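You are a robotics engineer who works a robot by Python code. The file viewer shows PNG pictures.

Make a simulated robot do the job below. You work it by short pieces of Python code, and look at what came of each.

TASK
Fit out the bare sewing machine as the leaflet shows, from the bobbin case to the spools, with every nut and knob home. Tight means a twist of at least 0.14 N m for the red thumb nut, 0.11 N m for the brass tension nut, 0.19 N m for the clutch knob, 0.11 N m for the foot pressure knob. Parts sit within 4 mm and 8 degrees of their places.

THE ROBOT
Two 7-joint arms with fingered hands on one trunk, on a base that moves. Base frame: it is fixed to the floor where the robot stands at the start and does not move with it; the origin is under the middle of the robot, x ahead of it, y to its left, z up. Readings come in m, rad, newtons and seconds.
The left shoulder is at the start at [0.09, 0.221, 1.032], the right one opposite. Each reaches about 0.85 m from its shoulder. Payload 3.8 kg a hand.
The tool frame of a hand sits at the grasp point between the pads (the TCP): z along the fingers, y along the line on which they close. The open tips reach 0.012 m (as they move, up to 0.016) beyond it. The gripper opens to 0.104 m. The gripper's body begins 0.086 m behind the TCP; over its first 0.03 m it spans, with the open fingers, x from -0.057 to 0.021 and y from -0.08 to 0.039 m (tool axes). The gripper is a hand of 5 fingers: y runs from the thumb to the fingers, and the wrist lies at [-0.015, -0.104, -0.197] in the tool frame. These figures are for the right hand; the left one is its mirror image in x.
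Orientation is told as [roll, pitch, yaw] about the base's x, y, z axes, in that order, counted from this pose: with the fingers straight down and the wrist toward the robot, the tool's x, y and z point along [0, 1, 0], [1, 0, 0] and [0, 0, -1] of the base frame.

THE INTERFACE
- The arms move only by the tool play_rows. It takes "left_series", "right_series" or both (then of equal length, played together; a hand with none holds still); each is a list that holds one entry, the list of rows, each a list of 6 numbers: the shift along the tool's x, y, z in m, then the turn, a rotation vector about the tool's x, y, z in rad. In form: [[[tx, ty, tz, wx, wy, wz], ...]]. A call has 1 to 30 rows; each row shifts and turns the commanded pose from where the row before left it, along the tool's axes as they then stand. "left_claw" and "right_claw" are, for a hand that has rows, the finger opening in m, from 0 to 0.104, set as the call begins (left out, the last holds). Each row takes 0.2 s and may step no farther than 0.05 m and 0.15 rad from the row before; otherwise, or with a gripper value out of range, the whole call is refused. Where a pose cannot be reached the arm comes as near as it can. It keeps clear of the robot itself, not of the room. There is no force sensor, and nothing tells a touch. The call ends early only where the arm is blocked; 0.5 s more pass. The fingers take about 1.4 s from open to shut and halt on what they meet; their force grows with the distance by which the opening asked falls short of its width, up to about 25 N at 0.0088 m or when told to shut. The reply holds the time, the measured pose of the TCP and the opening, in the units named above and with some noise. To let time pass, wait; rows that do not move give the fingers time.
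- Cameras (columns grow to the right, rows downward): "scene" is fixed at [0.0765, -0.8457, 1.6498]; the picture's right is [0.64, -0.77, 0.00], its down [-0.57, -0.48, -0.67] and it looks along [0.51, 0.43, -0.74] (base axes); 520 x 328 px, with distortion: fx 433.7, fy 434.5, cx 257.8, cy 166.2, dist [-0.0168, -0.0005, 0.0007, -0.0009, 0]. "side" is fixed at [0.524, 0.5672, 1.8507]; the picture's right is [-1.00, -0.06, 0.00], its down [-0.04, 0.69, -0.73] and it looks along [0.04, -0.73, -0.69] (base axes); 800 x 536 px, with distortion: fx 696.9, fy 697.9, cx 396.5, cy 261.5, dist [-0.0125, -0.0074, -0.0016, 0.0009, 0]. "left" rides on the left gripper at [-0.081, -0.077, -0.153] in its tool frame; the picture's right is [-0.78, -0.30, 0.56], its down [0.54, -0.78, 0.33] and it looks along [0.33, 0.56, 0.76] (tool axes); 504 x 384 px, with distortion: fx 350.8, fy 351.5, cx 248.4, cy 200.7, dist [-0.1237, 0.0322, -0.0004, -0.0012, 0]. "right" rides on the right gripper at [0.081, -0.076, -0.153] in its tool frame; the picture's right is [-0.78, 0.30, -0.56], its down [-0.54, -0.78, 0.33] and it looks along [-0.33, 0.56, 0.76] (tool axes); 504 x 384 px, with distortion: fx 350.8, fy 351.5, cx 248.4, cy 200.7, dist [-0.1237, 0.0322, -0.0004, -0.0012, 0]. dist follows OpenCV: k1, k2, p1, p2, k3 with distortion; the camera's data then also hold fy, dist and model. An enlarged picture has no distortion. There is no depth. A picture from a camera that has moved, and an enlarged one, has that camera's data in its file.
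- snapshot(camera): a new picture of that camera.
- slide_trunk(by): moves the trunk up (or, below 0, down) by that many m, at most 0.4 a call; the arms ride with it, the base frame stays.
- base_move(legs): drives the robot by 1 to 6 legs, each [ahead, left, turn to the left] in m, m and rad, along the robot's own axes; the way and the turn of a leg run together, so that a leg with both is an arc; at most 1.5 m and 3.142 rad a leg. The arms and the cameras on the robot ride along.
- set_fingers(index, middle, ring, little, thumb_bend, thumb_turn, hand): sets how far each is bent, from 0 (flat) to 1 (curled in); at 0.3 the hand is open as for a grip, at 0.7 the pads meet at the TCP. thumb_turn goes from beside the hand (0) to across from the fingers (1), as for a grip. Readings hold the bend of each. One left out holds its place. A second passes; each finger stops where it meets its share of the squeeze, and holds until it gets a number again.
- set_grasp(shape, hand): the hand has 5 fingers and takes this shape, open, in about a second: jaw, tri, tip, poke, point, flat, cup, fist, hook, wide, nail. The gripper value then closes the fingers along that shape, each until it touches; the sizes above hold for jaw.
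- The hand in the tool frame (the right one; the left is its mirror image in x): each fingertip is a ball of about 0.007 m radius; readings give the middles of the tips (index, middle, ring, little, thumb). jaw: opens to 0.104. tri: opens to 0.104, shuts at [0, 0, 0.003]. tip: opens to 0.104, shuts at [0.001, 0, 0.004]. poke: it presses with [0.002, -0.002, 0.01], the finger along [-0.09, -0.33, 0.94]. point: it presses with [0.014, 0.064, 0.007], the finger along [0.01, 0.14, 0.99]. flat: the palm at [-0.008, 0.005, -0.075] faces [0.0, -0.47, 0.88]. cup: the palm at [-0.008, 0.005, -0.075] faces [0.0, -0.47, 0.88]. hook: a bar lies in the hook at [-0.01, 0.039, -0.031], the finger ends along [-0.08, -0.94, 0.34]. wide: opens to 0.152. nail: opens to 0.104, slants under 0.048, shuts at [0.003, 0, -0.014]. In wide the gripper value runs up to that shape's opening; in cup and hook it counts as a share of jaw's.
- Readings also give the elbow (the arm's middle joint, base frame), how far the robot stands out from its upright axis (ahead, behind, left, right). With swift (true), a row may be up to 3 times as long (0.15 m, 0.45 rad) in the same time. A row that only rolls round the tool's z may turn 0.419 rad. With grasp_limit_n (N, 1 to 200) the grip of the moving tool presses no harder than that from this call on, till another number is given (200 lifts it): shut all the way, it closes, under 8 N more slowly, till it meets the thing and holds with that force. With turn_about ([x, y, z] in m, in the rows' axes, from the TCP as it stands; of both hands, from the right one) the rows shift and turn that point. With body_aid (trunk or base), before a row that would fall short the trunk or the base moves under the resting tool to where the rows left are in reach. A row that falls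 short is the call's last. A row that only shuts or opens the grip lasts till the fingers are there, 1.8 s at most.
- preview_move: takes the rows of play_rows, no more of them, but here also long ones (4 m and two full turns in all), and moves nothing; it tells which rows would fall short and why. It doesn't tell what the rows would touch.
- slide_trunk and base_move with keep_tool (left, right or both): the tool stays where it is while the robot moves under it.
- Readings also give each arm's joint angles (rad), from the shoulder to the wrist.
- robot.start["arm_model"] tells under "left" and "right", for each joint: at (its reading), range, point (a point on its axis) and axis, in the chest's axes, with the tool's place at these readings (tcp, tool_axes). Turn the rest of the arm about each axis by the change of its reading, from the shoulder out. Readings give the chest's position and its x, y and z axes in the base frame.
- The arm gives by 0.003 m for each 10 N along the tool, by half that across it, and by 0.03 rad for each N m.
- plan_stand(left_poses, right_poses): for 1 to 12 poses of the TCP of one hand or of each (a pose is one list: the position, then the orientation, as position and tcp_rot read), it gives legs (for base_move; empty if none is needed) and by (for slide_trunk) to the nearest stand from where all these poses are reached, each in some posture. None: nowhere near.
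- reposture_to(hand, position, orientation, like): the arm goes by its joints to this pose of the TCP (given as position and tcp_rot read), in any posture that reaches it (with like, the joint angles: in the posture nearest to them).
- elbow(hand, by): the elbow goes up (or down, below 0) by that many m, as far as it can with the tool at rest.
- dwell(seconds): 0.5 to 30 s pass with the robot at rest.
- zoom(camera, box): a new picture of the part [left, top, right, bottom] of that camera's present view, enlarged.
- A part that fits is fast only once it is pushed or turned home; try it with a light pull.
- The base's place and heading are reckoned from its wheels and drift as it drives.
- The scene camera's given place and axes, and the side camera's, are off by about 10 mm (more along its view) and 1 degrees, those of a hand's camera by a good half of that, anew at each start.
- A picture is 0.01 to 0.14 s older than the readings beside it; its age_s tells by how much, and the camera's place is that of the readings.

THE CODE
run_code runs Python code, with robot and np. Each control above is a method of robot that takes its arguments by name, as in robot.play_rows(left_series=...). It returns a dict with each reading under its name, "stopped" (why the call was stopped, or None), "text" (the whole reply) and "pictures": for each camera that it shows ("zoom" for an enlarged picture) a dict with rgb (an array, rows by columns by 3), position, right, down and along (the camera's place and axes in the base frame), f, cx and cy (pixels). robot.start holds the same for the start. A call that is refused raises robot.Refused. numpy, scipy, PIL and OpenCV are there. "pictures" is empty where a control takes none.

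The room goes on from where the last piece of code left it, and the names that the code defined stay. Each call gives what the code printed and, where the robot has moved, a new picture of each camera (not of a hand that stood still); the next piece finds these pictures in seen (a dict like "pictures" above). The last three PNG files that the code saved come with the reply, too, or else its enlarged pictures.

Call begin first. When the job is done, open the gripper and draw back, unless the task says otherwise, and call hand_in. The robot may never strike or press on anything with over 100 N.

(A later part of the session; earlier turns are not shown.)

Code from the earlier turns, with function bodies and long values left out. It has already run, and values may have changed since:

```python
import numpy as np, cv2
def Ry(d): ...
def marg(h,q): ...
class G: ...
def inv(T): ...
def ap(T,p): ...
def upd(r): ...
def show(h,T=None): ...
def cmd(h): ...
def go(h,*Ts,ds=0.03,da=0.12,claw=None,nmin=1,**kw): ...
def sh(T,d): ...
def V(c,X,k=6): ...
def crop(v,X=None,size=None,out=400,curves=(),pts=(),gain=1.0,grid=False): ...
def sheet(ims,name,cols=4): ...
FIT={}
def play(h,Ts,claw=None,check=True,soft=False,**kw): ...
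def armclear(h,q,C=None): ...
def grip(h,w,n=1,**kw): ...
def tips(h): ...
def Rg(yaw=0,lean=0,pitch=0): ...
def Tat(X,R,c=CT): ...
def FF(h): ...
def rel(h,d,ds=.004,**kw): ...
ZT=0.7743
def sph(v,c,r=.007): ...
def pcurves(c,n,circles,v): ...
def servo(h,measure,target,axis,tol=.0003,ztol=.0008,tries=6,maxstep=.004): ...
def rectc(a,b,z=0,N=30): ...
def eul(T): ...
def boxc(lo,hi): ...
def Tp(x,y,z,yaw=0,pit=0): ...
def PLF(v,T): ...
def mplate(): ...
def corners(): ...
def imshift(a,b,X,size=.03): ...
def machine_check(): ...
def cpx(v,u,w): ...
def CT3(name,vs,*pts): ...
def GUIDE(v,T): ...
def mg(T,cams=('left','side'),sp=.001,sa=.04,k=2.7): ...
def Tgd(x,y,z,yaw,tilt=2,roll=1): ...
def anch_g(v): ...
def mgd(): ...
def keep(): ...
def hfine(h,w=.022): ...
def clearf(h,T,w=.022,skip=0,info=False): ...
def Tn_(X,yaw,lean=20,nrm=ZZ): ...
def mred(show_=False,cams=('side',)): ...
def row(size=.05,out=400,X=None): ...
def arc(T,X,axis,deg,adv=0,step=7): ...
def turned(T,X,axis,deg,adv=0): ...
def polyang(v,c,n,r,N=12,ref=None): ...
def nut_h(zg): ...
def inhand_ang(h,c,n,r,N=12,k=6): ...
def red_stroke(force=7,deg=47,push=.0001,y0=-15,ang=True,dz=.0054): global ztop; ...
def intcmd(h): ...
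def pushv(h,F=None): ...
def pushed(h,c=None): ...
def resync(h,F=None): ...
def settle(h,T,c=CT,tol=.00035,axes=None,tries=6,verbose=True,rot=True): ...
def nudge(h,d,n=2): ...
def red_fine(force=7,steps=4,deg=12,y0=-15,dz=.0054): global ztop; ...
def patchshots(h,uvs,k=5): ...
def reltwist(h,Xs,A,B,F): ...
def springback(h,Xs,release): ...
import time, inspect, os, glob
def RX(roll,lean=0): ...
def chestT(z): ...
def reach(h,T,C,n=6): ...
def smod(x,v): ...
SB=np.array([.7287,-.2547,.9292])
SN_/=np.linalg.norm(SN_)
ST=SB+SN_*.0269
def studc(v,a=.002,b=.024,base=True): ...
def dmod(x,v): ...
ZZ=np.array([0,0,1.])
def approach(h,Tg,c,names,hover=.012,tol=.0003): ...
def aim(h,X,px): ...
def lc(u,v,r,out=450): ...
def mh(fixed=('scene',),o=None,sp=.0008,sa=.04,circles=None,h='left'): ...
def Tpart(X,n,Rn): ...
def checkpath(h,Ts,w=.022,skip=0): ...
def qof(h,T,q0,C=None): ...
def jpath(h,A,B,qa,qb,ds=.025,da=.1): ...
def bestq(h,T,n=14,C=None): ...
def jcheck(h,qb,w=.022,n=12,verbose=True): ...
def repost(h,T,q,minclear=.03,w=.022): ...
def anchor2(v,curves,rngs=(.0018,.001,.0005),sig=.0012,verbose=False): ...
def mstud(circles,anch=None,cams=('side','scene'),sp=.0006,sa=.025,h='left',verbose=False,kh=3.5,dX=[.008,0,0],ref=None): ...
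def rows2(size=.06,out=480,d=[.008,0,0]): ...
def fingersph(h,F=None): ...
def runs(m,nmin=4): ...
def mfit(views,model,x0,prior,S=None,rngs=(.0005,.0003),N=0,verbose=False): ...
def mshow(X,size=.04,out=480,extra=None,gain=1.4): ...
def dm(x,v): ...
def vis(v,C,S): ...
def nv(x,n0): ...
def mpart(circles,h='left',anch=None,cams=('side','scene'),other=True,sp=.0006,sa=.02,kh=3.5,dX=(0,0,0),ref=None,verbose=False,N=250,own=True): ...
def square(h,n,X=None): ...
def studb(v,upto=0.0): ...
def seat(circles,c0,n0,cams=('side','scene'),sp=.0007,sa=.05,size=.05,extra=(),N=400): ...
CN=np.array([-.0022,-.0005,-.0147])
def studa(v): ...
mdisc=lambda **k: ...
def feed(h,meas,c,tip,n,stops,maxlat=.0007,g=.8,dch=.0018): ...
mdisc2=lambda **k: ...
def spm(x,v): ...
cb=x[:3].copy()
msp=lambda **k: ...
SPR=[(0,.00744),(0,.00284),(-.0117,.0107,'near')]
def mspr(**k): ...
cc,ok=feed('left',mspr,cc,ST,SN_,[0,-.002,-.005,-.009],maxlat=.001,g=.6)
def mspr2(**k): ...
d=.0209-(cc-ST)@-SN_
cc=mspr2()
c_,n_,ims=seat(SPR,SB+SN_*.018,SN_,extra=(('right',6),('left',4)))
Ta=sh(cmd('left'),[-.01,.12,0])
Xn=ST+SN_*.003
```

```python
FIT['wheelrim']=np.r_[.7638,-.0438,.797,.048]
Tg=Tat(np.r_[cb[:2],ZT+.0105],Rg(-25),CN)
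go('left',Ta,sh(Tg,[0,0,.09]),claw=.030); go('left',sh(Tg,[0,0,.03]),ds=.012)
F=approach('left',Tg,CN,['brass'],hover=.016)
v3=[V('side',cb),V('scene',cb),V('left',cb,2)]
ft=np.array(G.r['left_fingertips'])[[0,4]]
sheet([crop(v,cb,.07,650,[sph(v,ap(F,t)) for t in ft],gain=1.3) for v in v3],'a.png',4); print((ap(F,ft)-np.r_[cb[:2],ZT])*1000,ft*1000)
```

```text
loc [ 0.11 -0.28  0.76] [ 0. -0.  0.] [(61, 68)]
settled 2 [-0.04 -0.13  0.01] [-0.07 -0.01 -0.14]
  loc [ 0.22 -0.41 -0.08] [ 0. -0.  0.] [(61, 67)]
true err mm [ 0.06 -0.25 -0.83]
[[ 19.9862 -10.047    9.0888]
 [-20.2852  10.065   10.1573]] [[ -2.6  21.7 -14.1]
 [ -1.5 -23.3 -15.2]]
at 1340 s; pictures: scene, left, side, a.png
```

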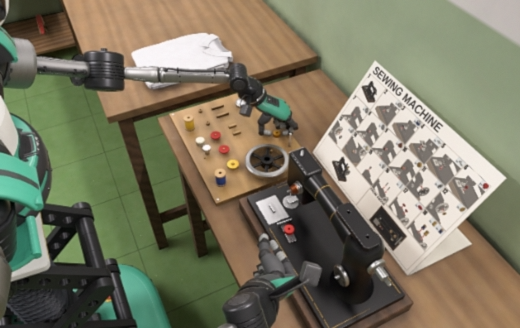

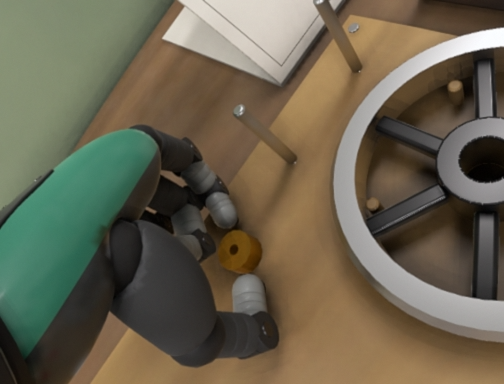

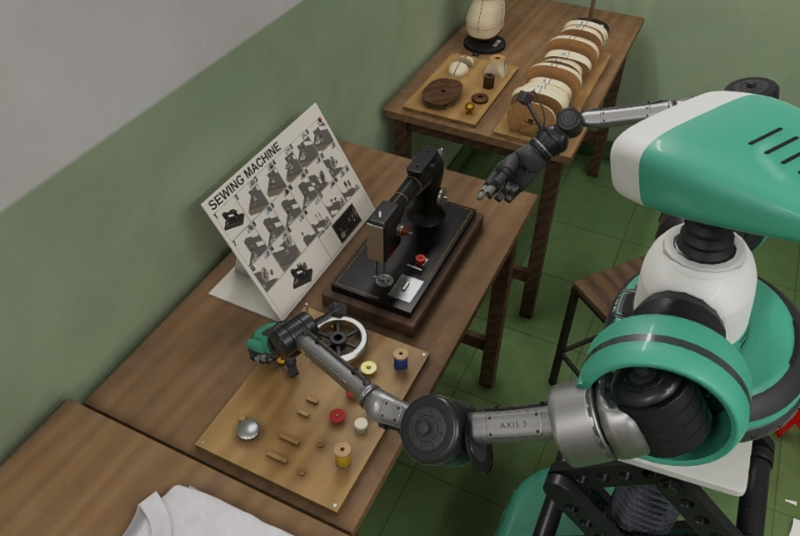

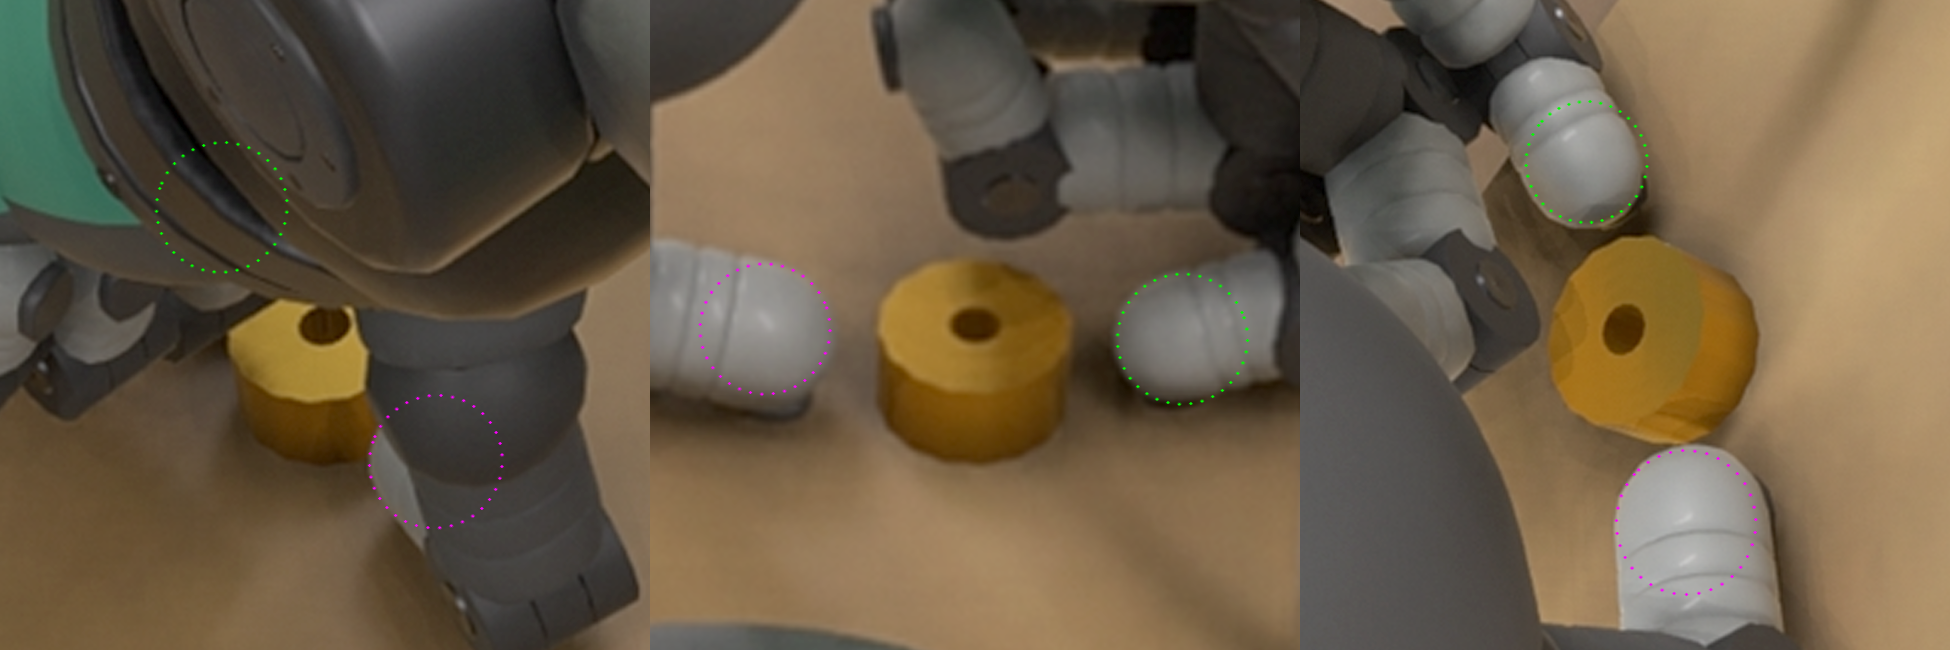

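```python
rel('left',[0.0003,0.0007,-.0024],ds=.0015); print(pushv('left')*1000)
F=FF('left'); G.ch=ap(inv(F),cb); G.nh=F[:3,:3].T@ZZ
grip('left',0.0,grasp_limit_n=6); print(G.r['left_grip_width'],tips('left')[::4])
BRS=[(0,.01033),(0,.0027),(-.0109,.01036,'near'),(-.001,.0104,'side',-.009)]
mb_=lambda **k:mpart(BRS,'left',None,cams=('scene',),other=False,ref=cb,kh=4,**k)
cc,nn=mb_(sa=.04,sp=.001); ims=mshow(cc-nn*.005,.05)
if nn[2]>.99:
    rel('left',[0,0,.004],ds=.0015); cc,nn=mb_(sa=.04,sp=.001); print(tips('left')[::4])
    rel('left',[0,0,.003],ds=.0015); cc,nn=mb_(sa=.04,sp=.001)
    upd(robot.dwell(seconds=8)); cc,nn=mb_(); ims+=mshow(cc-nn*.005,.05)
sheet(ims,'a.png',4)
```

```text
[0.2645 0.0384 0.8759]
0.0144 [[-2.5, 14.0, -13.9], [-3.1, -15.9, -15.2]]
  rel [-1.4  -0.85  0.79] n [ 0.057 -0.016  0.998] inhand [ -4.   -1.8 -18.4] 0.0144
  rel [-0.96 -0.55  3.18] n [ 0.042 -0.02   0.999] inhand [ -3.7  -1.2 -17.5] 0.014
[[-2.5, 14.0, -13.9], [-3.1, -15.9, -15.2]]
  rel [-1.64 -1.21  7.02] n [ 0.084 -0.015  0.996] inhand [ -3.7  -1.2 -17.9] 0.014
  rel [-1.91 -0.76  6.69] n [ 0.038 -0.022  0.999] inhand [ -3.6  -1.6 -17.8] 0.014
at 1352 s; pictures: scene, left, side, a.png
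```

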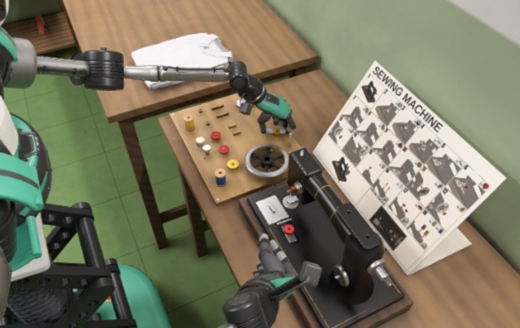

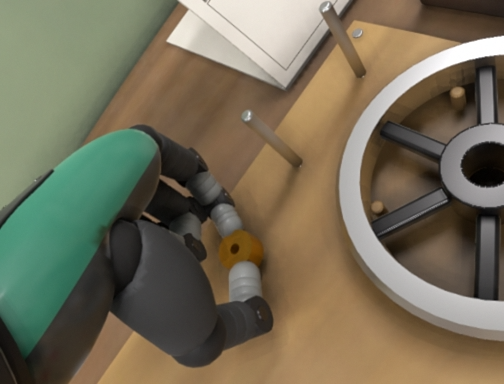

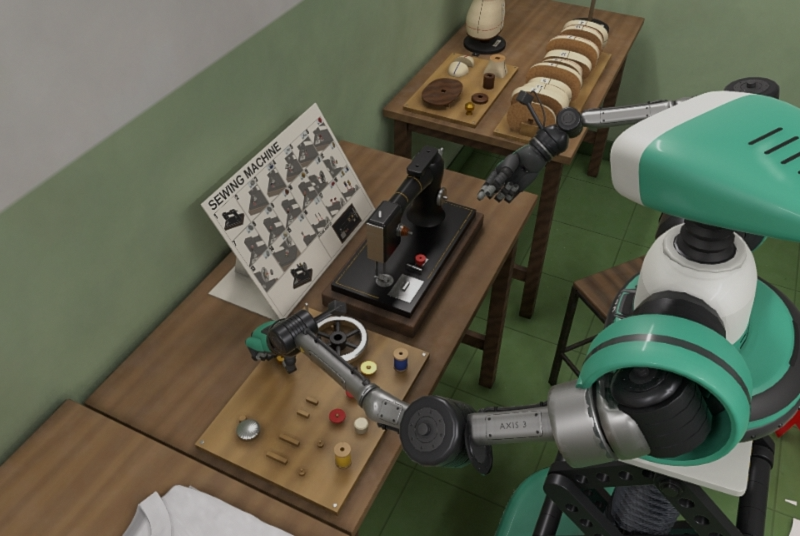

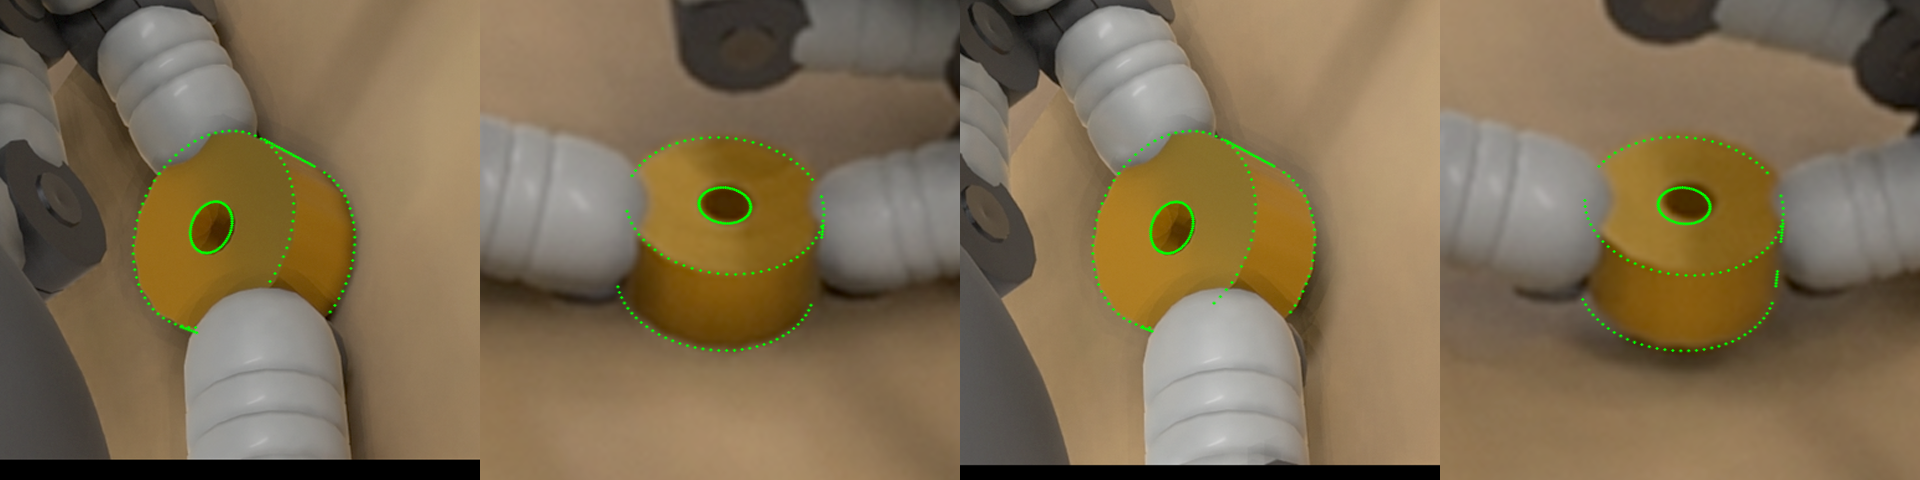

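```python
rel('left',[0,0,.07],ds=.01)
T2=Tpart([.73,-.03,.92],Ry(-45)@ZZ,Ry(-45)@Rg(-45))
T3_=Tpart([.665,-.15,.929],SN_,RX(80)); T4=Tpart(ST+SN_*.036,SN_,RX(70)); T5=Tpart(ST+SN_*.019,SN_,RX(65))
assert checkpath('left',[T2,T3_,T4,T5])
go('left',T2,T3_,T4,ds=.02,da=.1); go('left',T5,ds=.008); print(show('left'))
SPC=SB+SN_*.018+[0,.0002,-.0007]
def studa(v):
    if v['cam']=='left': return pcurves(SB,SN_,[(-.0015,.0139,'near')],v)+pcurves(SPC,SN_,[(-.0117,.0107,'near')],v)
    return pcurves(SB,SN_,[(-.001,.0139,'near')],v)+pcurves(SPC,SN_,[(0,.00744,'near'),(-.0117,.0107,'near')],v)
def mbr(**k):
    c,n=mpart(BRS,'left',studa,dX=(.012,0,0),ref=ST,**k); return c-n*.0109
cc=mbr(sa=.05,sp=.001,verbose=True,N=500)
sheet(mshow(cc+[.004,0,0],.06,480,studa),'a.png',4)
```

```text
marg 0.42 clear (-0.0021, [0, -18, 4]) arm 0.087 hh 0.068 [ 0.55  0.02 -1.06  1.43 -1.7  -0.44  0.79]
left p=[ 0.7002 -0.2557  0.9328] rpy=[ 90.6 -24.8 -92.5] w=0.0141 q=[ 0.57  0.03 -1.09  1.44 -1.65 -0.46  0.76]
  anch left [-0.3   0.49  0.76] 59 68
  anch right [-0.18 -0.14 -0.33] 32 63
  fit [ 0.6821 -0.2546  0.9301  0.0001  0.0002] [(133, 147, 0.07), (5, 14, 0.18), (89, 154, 0.13), (30, 52, 0.08)]
  rel [-19.68   0.19   0.92] n [-1.     0.005  0.008] inhand [ -3.2  -1.4 -16.9] 0.0141
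at 1361 s; pictures: scene, left, side, a.png
```

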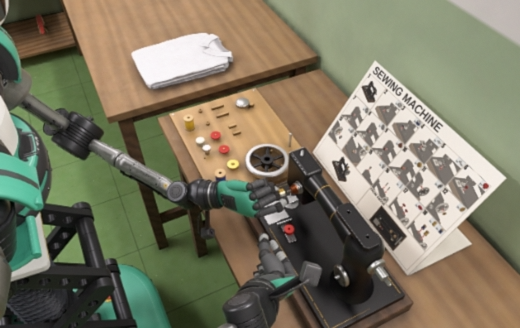

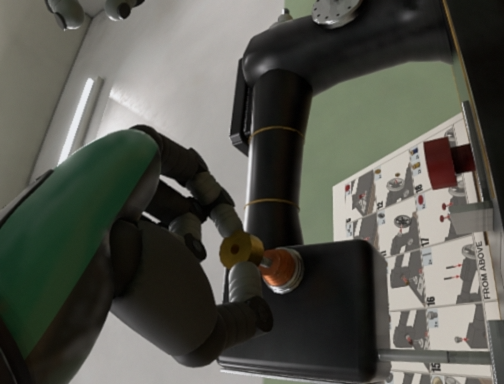

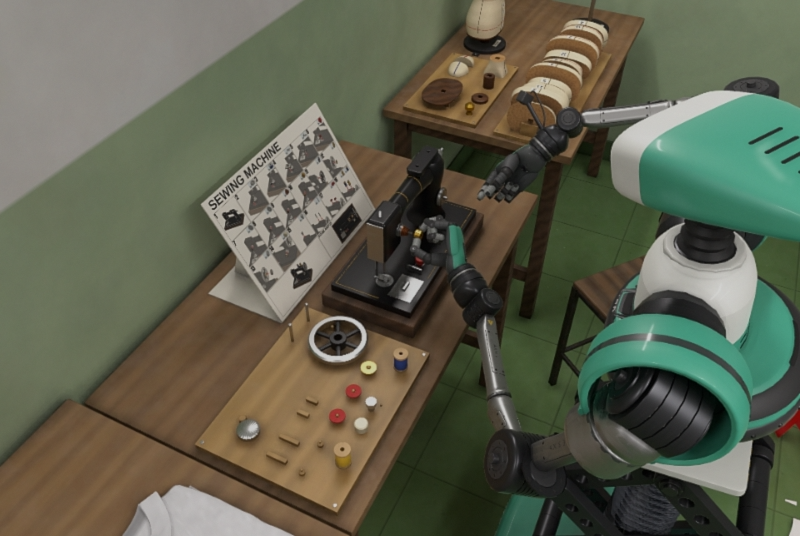

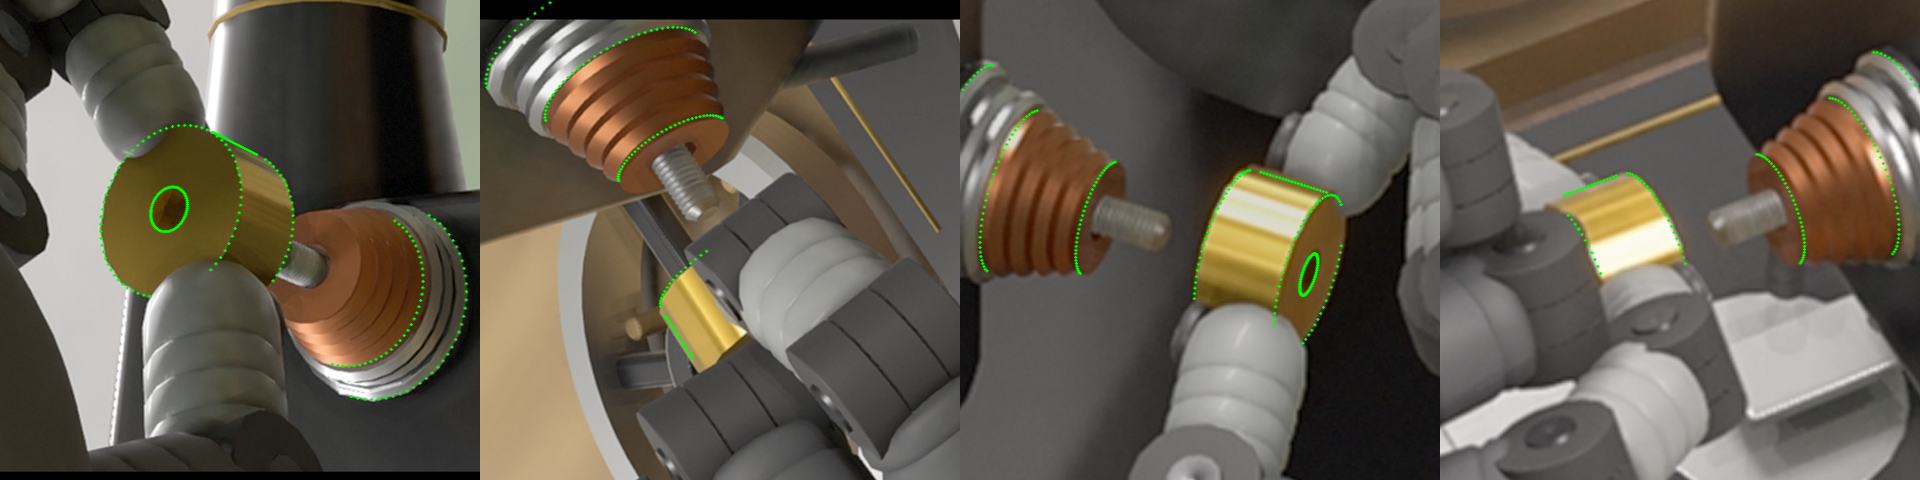

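```python
rel('left',ST+SN_*.0025-cc,ds=.003)
cc=servo('left',mbr,ST+SN_*.002,SN_,tol=.0004,tries=4)
cc,ok=feed('left',mbr,cc,ST,SN_,[0,-.002,-.004,-.0055],maxlat=.0008,g=.6)
sheet(mshow(cc,.045,480,studa),'a.png',4); print(ok,pushv('left')*1000,(cc-ST)*1000)
```

```text
rel [-12.56  -0.88  -0.99] n [-1.    -0.003  0.012] inhand [ -3.3  -1.4 -17.2] 0.0141
  servo 0 [ 0.34 -0.84 -1.12]
  rel [-12.47   0.49  -0.31] n [-1.     0.005  0.013] inhand [ -3.   -1.1 -16.7] 0.0141
  servo 1 [ 0.43  0.44 -0.45]
  rel [-12.82  -0.42   0.53] n [-1.     0.013  0.011] inhand [ -3.   -1.2 -16.7] 0.0141
  servo 2 [ 0.07 -0.56  0.41]
  rel [-12.37   0.18   0.78] n [-1.     0.001  0.018] inhand [ -2.9  -0.9 -16.5] 0.0141
  servo 3 [0.53 0.18 0.59]
  rel [-12.86   0.52   0.54] n [-1.     0.008  0.011] inhand [ -2.7  -0.8 -16.2] 0.0141
  servo 4 [0.04 0.44 0.42]
  rel [-10.46   0.23   0.75] n [-1.    -0.012  0.017] inhand [ -3.2  -1.2 -17. ] 0.0141
  rel [-8.83  0.08  0.4 ] n [-1.    -0.002  0.008] inhand [ -3.1  -1.1 -16.8] 0.0141
  rel [-7.35 -0.15 -0.74] n [-1.    -0.008  0.01 ] inhand [ -3.2  -1.3 -16.9] 0.0141
  rel [-7.13 -0.37 -0.11] n [-1.    -0.002  0.016] inhand [ -3.   -1.1 -16.8] 0.0141
  rel [-4.6   0.21 -0.08] n [-1.     0.011 -0.002] inhand [ -3.1  -1.3 -16.7] 0.0139
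True [0.0016 0.117  0.4465] [ 6.2961  0.0862 -0.0654]
at 1367 s; pictures: scene, left, side, a.png
```

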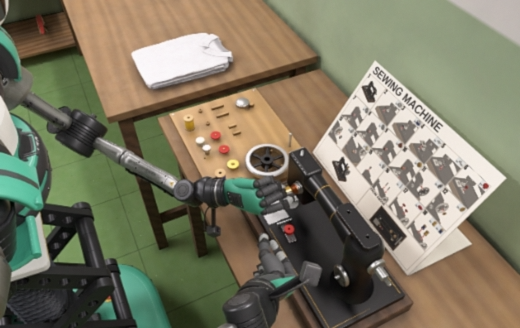

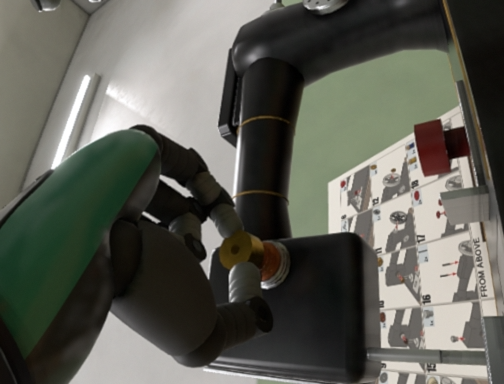

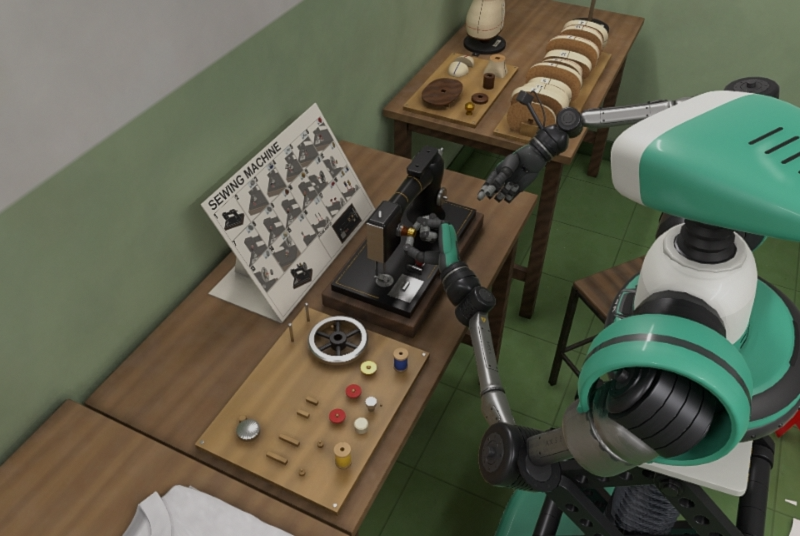

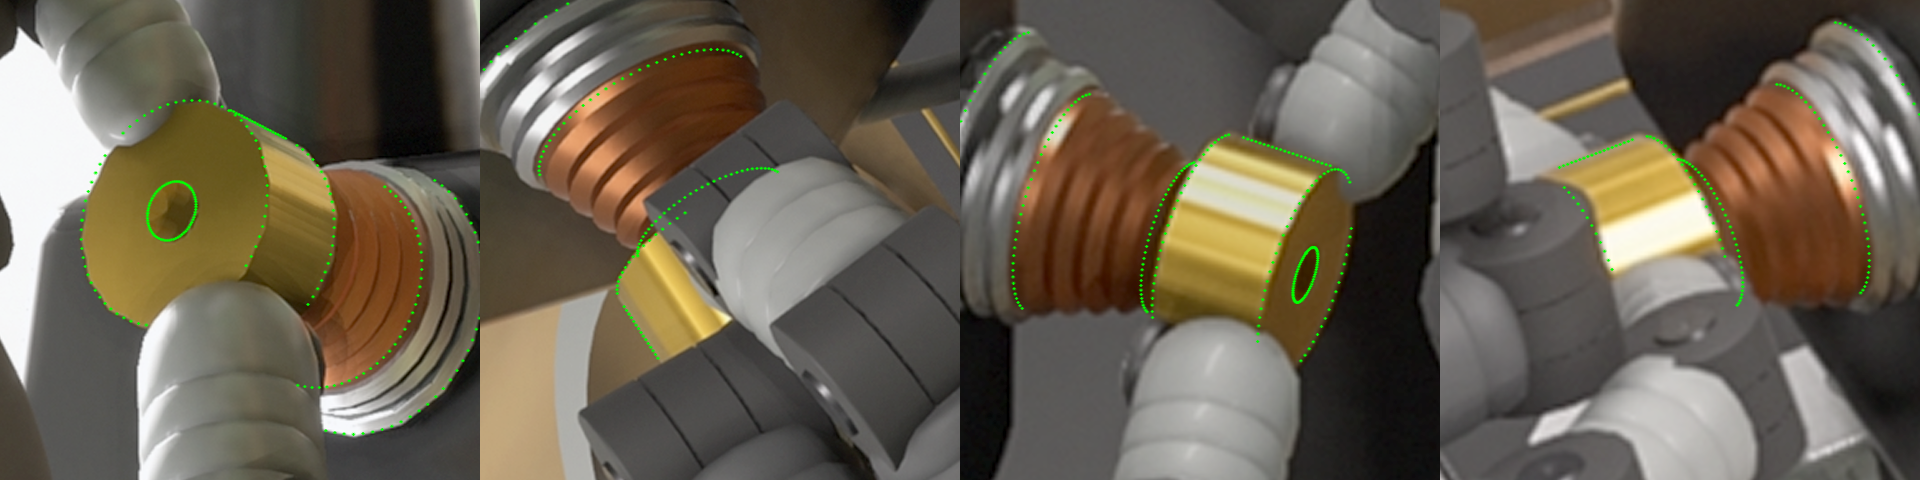

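```python
def mbr2(cams=('side','scene'),**k):
    c,n=mpart(BRS,'left',None,dX=(.006,0,0),ref=ST,other=False,cams=cams,**k); return c-n*.0109
rel('left',-SN_*.0012,ds=.0006); cc=mbr2(); print((cc-ST)*1000,pushv('left')*1000)
ims=mshow(cc,.045,400)
AX=-SN_
for k in range(3):
    play('left',arc(cmd('left'),ap(cmd('left'),G.ch),AX,28,.0001,6)); cc=mbr2(); print((cc-ST)*1000,pushv('left')*1000,tips('left')[::4])
ims+=mshow(cc,.045,400); sheet(ims,'a.png',3); print(show('left'))
```

```text
rel [-4.31 -0.58 -0.71] n [-1.     0.008 -0.002] inhand [ -3.2  -1.5 -16.8] 0.0139
[ 6.592  -0.6717 -0.6835] [ 1.0662  0.3459 -0.1721]
  rel [-4.67  0.59 -0.  ] n [-1.     0.012  0.005] inhand [ -2.9  -1.3 -17.4] 0.0144
[ 6.2249  0.4587 -0.0629] [ 0.5049 -0.9448 -0.6283] [[-3.7, 13.4, -14.7], [-1.4, -16.0, -15.0]]
  rel [-4.44  0.53 -0.15] n [-1.     0.012 -0.007] inhand [ -3.1  -1.5 -17.5] 0.0144
[ 6.4609  0.3956 -0.0711] [ 0.4769 -0.8057 -0.7364] [[-3.7, 13.4, -14.7], [-1.4, -16.0, -15.0]]
  rel [-4.52  0.29  0.05] n [-1.     0.    -0.005] inhand [ -3.2  -1.3 -17.2] 0.0143
[6.3785 0.2911 0.1122] [ 0.2239  0.1328 -0.7869] [[-3.0, 13.6, -13.9], [-1.4, -16.0, -15.0]]
left p=[ 0.7155 -0.2585  0.9293] rpy=[ 85.1  59.  -95.2] w=0.0143 q=[ 1.27 -0.04 -1.54  1.43  0.22 -1.15 -1.2 ]
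at 1371 s; pictures: scene, left, side, a.png
```

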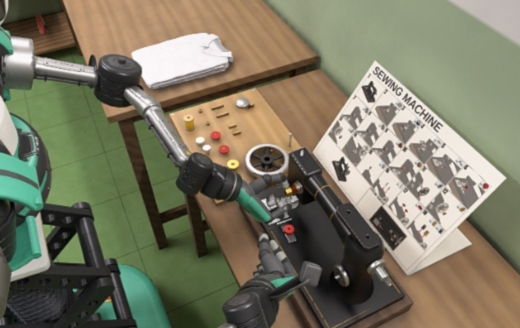

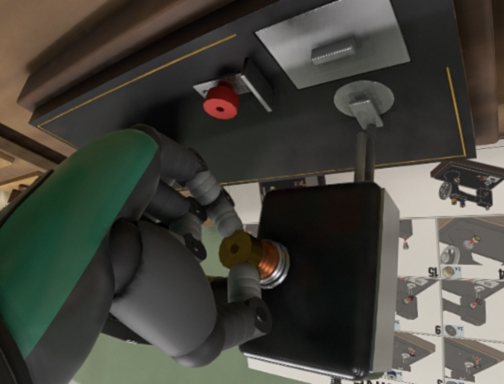

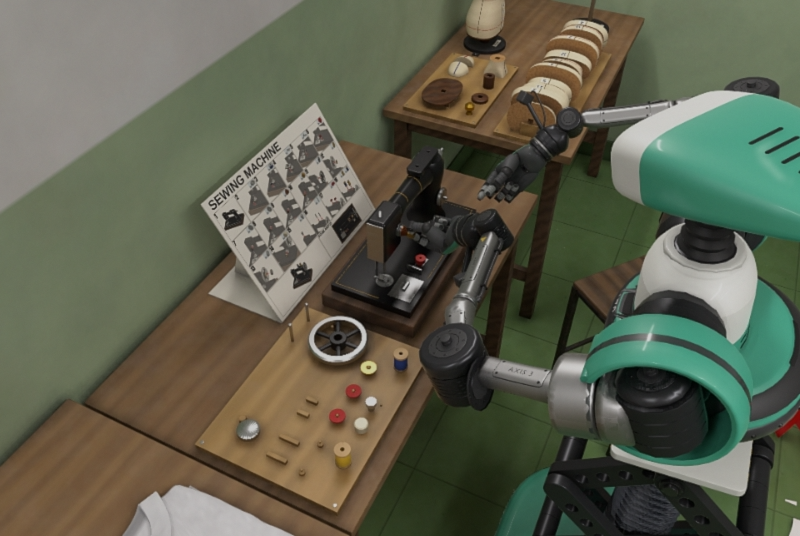

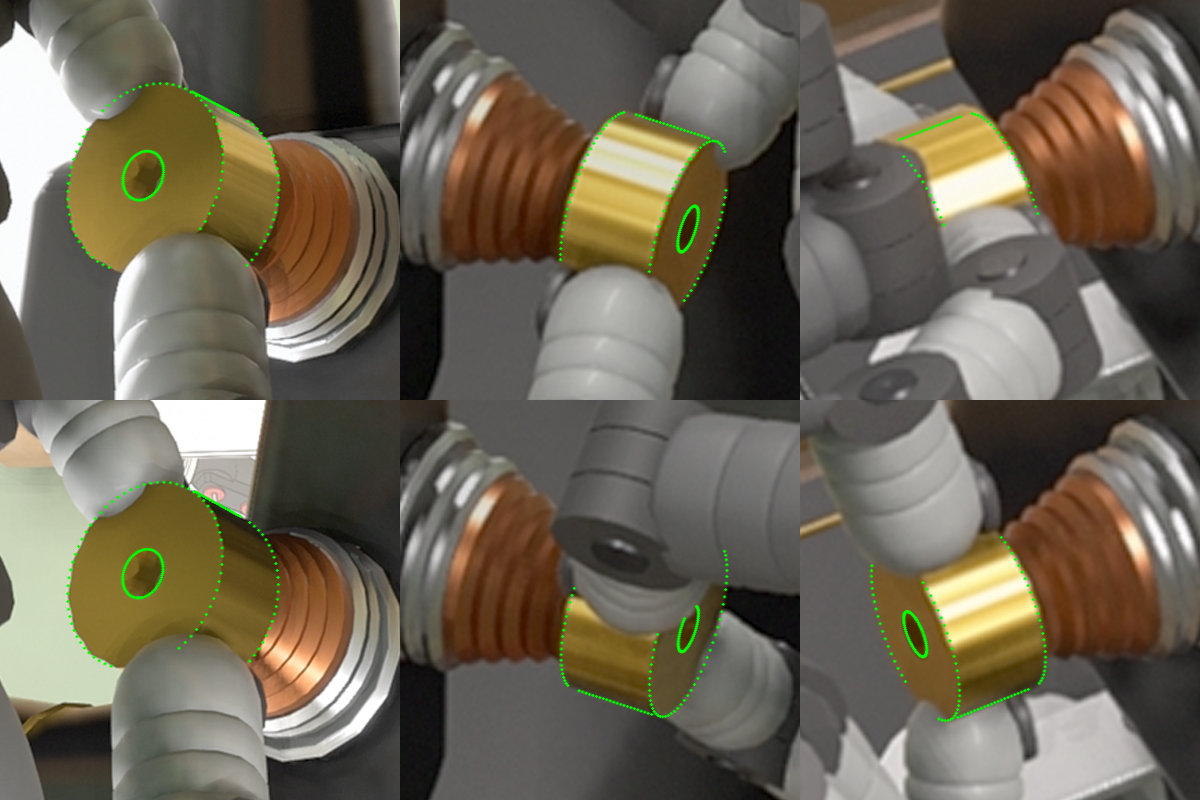

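```python
play('left',arc(cmd('left'),ap(cmd('left'),G.ch),AX,12,.0001,6)); cc0=mbr2()
rel('left',SN_*.002,ds=.0007); cc=mbr2(); print('pull',(cc-cc0)*1000,pushv('left')*1000)
rel('left',-SN_*.0015,ds=.0007); cc=mbr2(); print('back',(cc-cc0)*1000,pushv('left')*1000)
```

```text
rel [-4.51  0.36  0.18] n [-1.     0.002 -0.001] inhand [ -3.5  -1.6 -17.4] 0.0137
  rel [-4.55  0.47  0.42] n [-1.    -0.     0.001] inhand [ -3.5  -1.7 -17.2] 0.0135
pull [-0.0462  0.137   0.2248] [-0.9563  0.4127 -0.5486]
  rel [-4.52  0.63  0.47] n [-1.    -0.012 -0.004] inhand [ -3.7  -1.5 -17.4] 0.0136
back [-0.0125  0.4232  0.3218] [ 0.4418  0.1168 -0.8318]
at 1374 s; pictures: scene, left, side, 2869_zoom.png, 2870_zoom.png, 2871_zoom.png
```

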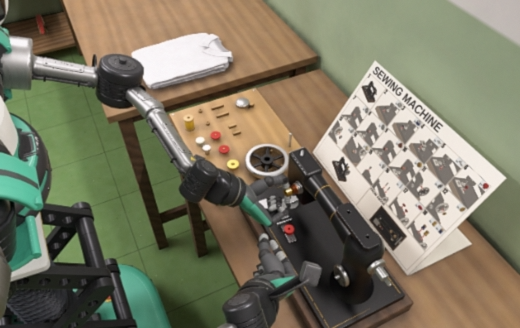

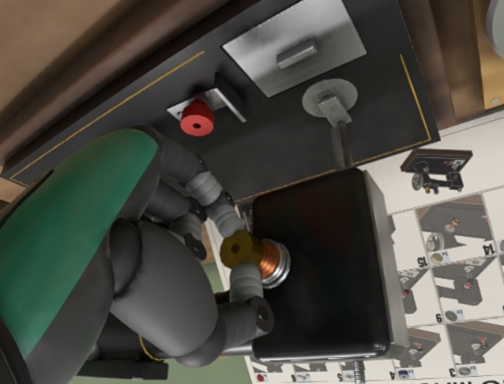

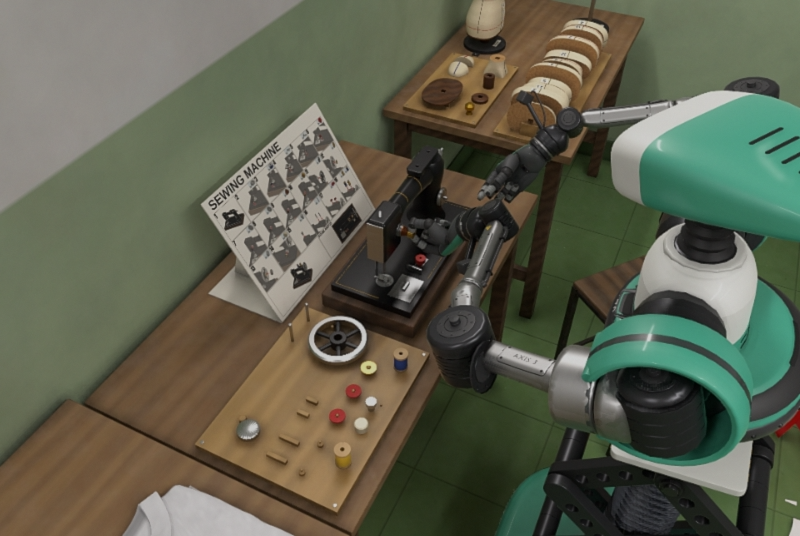

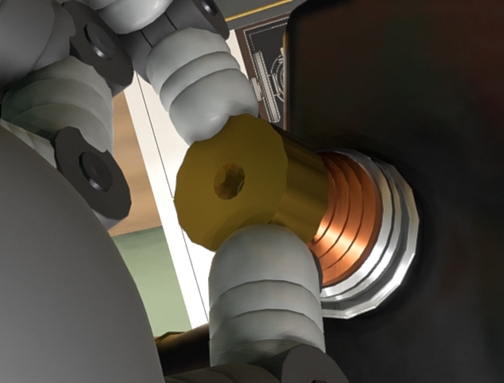

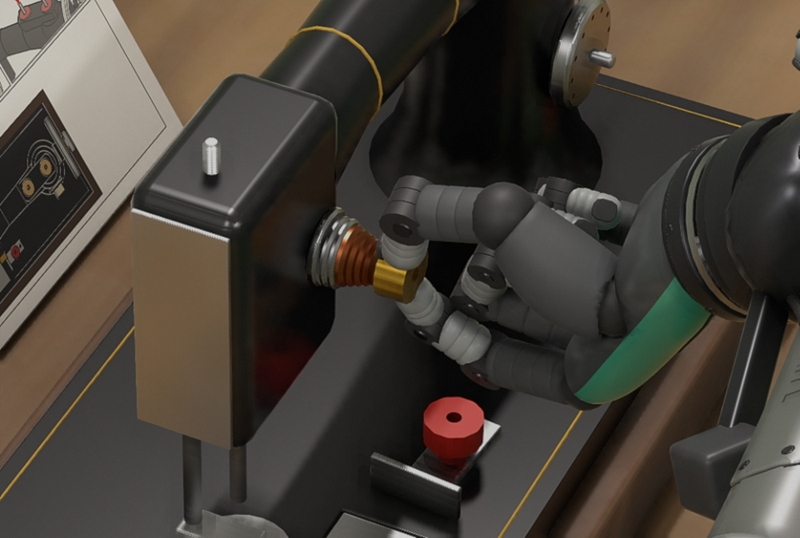

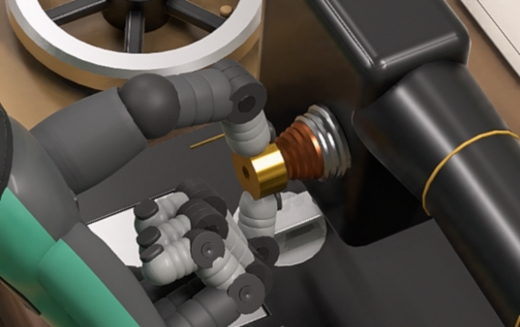

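```python
src='''
def rollX(h): y=cmd(h)[:3,1]; return np.degrees(np.arctan2(-y[1],y[2]))%360
def brass_s(s0,cams=('side','scene')):
    X=ST+SN_*(.0109-s0)+[0,.0002,0]; vs=[V(c,X) for c in cams]; S=fingersph('left')
    x=mfit(vs,lambda x,v:pcurves(x,SN_,BRS,v),X,[.0006,.0001,.0001],S,N=60); return .0109-(x-ST)@SN_,x
CB=np.array([-.0028,-.0011,-.0187])
def brass_stroke(force=6,r0=62,deg=98,steps=1,ang=True):
    h='left'; grip(h,.028)
    play(h,arc(cmd(h),ap(cmd(h),CB),AX,r0-rollX(h),0,8))
    G.sb,x=brass_s(G.sb)
    settle(h,Tat(x-[0,.0005,.0005],RX(r0),CB),c=CB,tol=.0006,tries=3,verbose=False)
    grip(h,0.0,grasp_limit_n=force); A=[];ims=[]
    a,v=inhand_ang(h,x,SN_,.0104,16); A.append(a[0]); ims.append(crop(v,x,.04,250,gain=1.5))
    for k in range(steps):
        play(h,arc(cmd(h),ap(cmd(h),CB),AX,deg/steps,.0008*deg/steps/360,7))
        a,v=inhand_ang(h,x,SN_,.0104,16); A.append(a[0]); ims.append(crop(v,x,.04,250,gain=1.5))
    sl=(np.diff(A)+9)%22.5-9
    print('s',round(G.sb*1000,2),'w',G.r[h+'_grip_width'],'ang',A,a[1],'slip',np.round(sl,1),tips(h)[::4],np.round(pushv(h)*1000,1))
    return sl,ims
'''
open('lib34.py','w').write(src); exec(src)
G.sb=.0064; ims=[]
for k in range(4):
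    sl,im=brass_stroke(); ims+=im
sheet(ims,'a.png',8)
```

```text
s 6.33 w 0.0164 ang [2.1, 15.6] 0.107 slip [-9.] [[-2.7, 14.2, -13.7], [-3.6, -16.8, -14.9]] [-0.4  0.4  0.1]
s 6.5 w 0.0135 ang [8.4, 11.3] 0.074 slip [2.9] [[-3.1, 13.8, -12.9], [-3.2, -16.4, -14.6]] [-0.8  1.  -0.1]
s 6.71 w 0.0147 ang [3.7, 9.6] 0.088 slip [5.9] [[-3.6, 14.5, -13.0], [-2.9, -16.8, -15.8]] [ 1.3  1.2 -0.7]
s 6.91 w 0.0147 ang [2.3, 12.0] 0.101 slip [9.7] [[-2.3, 14.1, -13.4], [-2.6, -15.3, -14.9]] [0.3 0.5 1.2]
at 1416 s; pictures: scene, left, side, a.png
```

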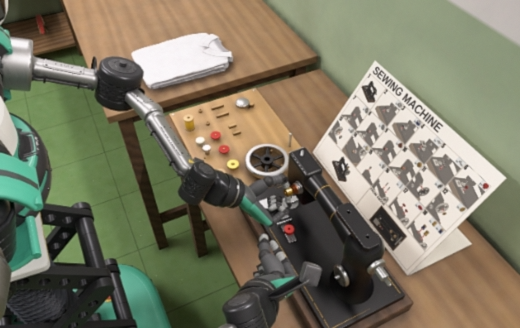

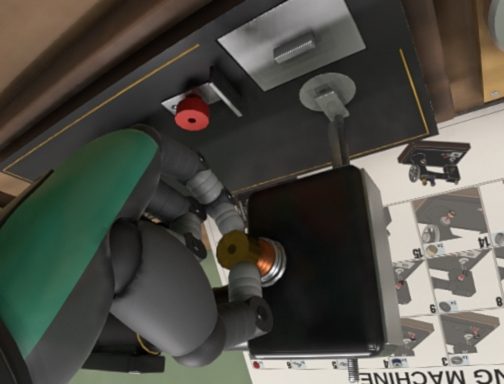

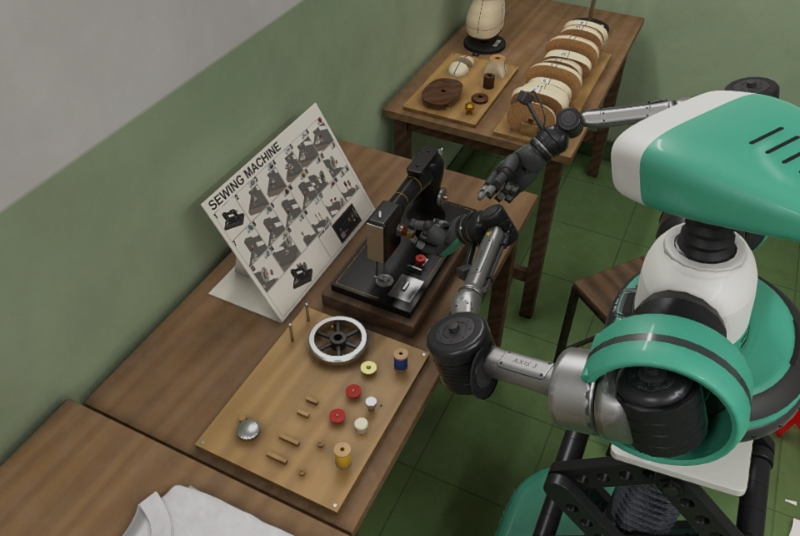

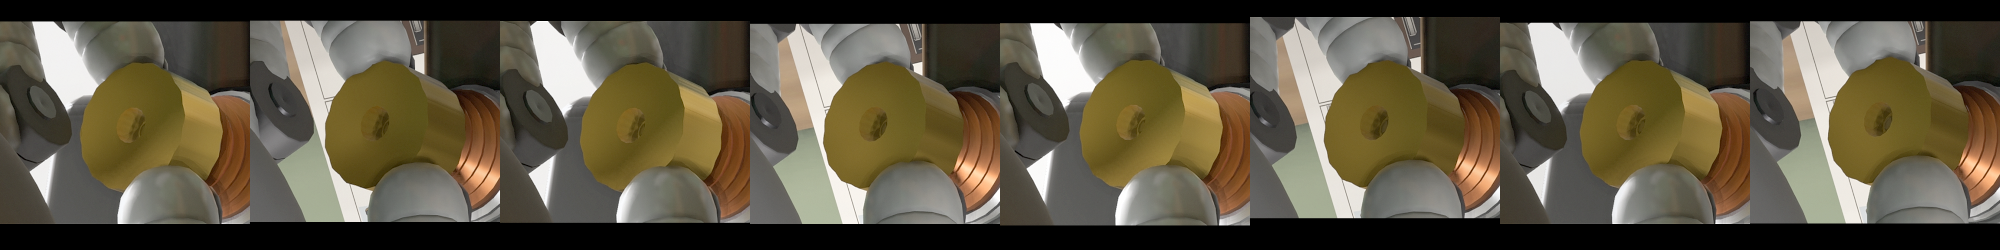

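```python
ims=[]; t0=time.time()
for k in range(8):
    s0=G.sb; sl,im=brass_stroke(); ims+=im
    if G.sb>.0085 or G.sb-s0<.00006 or time.time()-t0>200: break
sheet(ims,'a.png',8); print(time.time()-t0)
```

```text
s 7.2 w 0.0141 ang [3.9, 11.7] 0.079 slip [7.8] [[-3.2, 14.3, -13.5], [-3.4, -16.7, -15.5]] [-0.9 -0.1  0.1]
s 7.4 w 0.0137 ang [1.7, 12.8] 0.084 slip [11.1] [[-3.8, 14.0, -12.8], [-3.1, -16.0, -15.4]] [-0.9  1.1 -0.6]
s 7.59 w 0.0129 ang [4.1, 10.3] 0.094 slip [6.2] [[-2.6, 13.9, -13.7], [-2.5, -16.6, -15.1]] [ 0.5  1.2 -2.3]
s 7.8 w 0.0144 ang [2.1, 11.8] 0.082 slip [9.7] [[-3.2, 13.8, -13.6], [-3.2, -16.1, -15.2]] [ 0.3  0.6 -0.7]
s 7.9 w 0.014 ang [4.6, 12.3] 0.073 slip [7.7] [[-4.0, 13.6, -12.5], [-3.0, -16.3, -14.9]] [ 0.7 -0.   0. ]
s 8.09 w 0.0143 ang [6.4, 10.7] 0.084 slip [4.3] [[-2.4, 14.7, -13.4], [-1.9, -16.0, -14.8]] [ 0.7 -0.4 -0.6]
s 8.31 w 0.014 ang [4.4, 12.3] 0.1 slip [7.9] [[-2.4, 13.8, -13.0], [-3.9, -15.7, -15.0]] [-0.3  0.8 -0.3]
s 8.51 w 0.0148 ang [4.6, 7.6] 0.116 slip [3.] [[-3.4, 14.2, -13.2], [-1.5, -15.4, -14.7]] [ 0.2 -0.4 -0.1]
198.76359820365906
at 1499 s; pictures: scene, side, a.png
```

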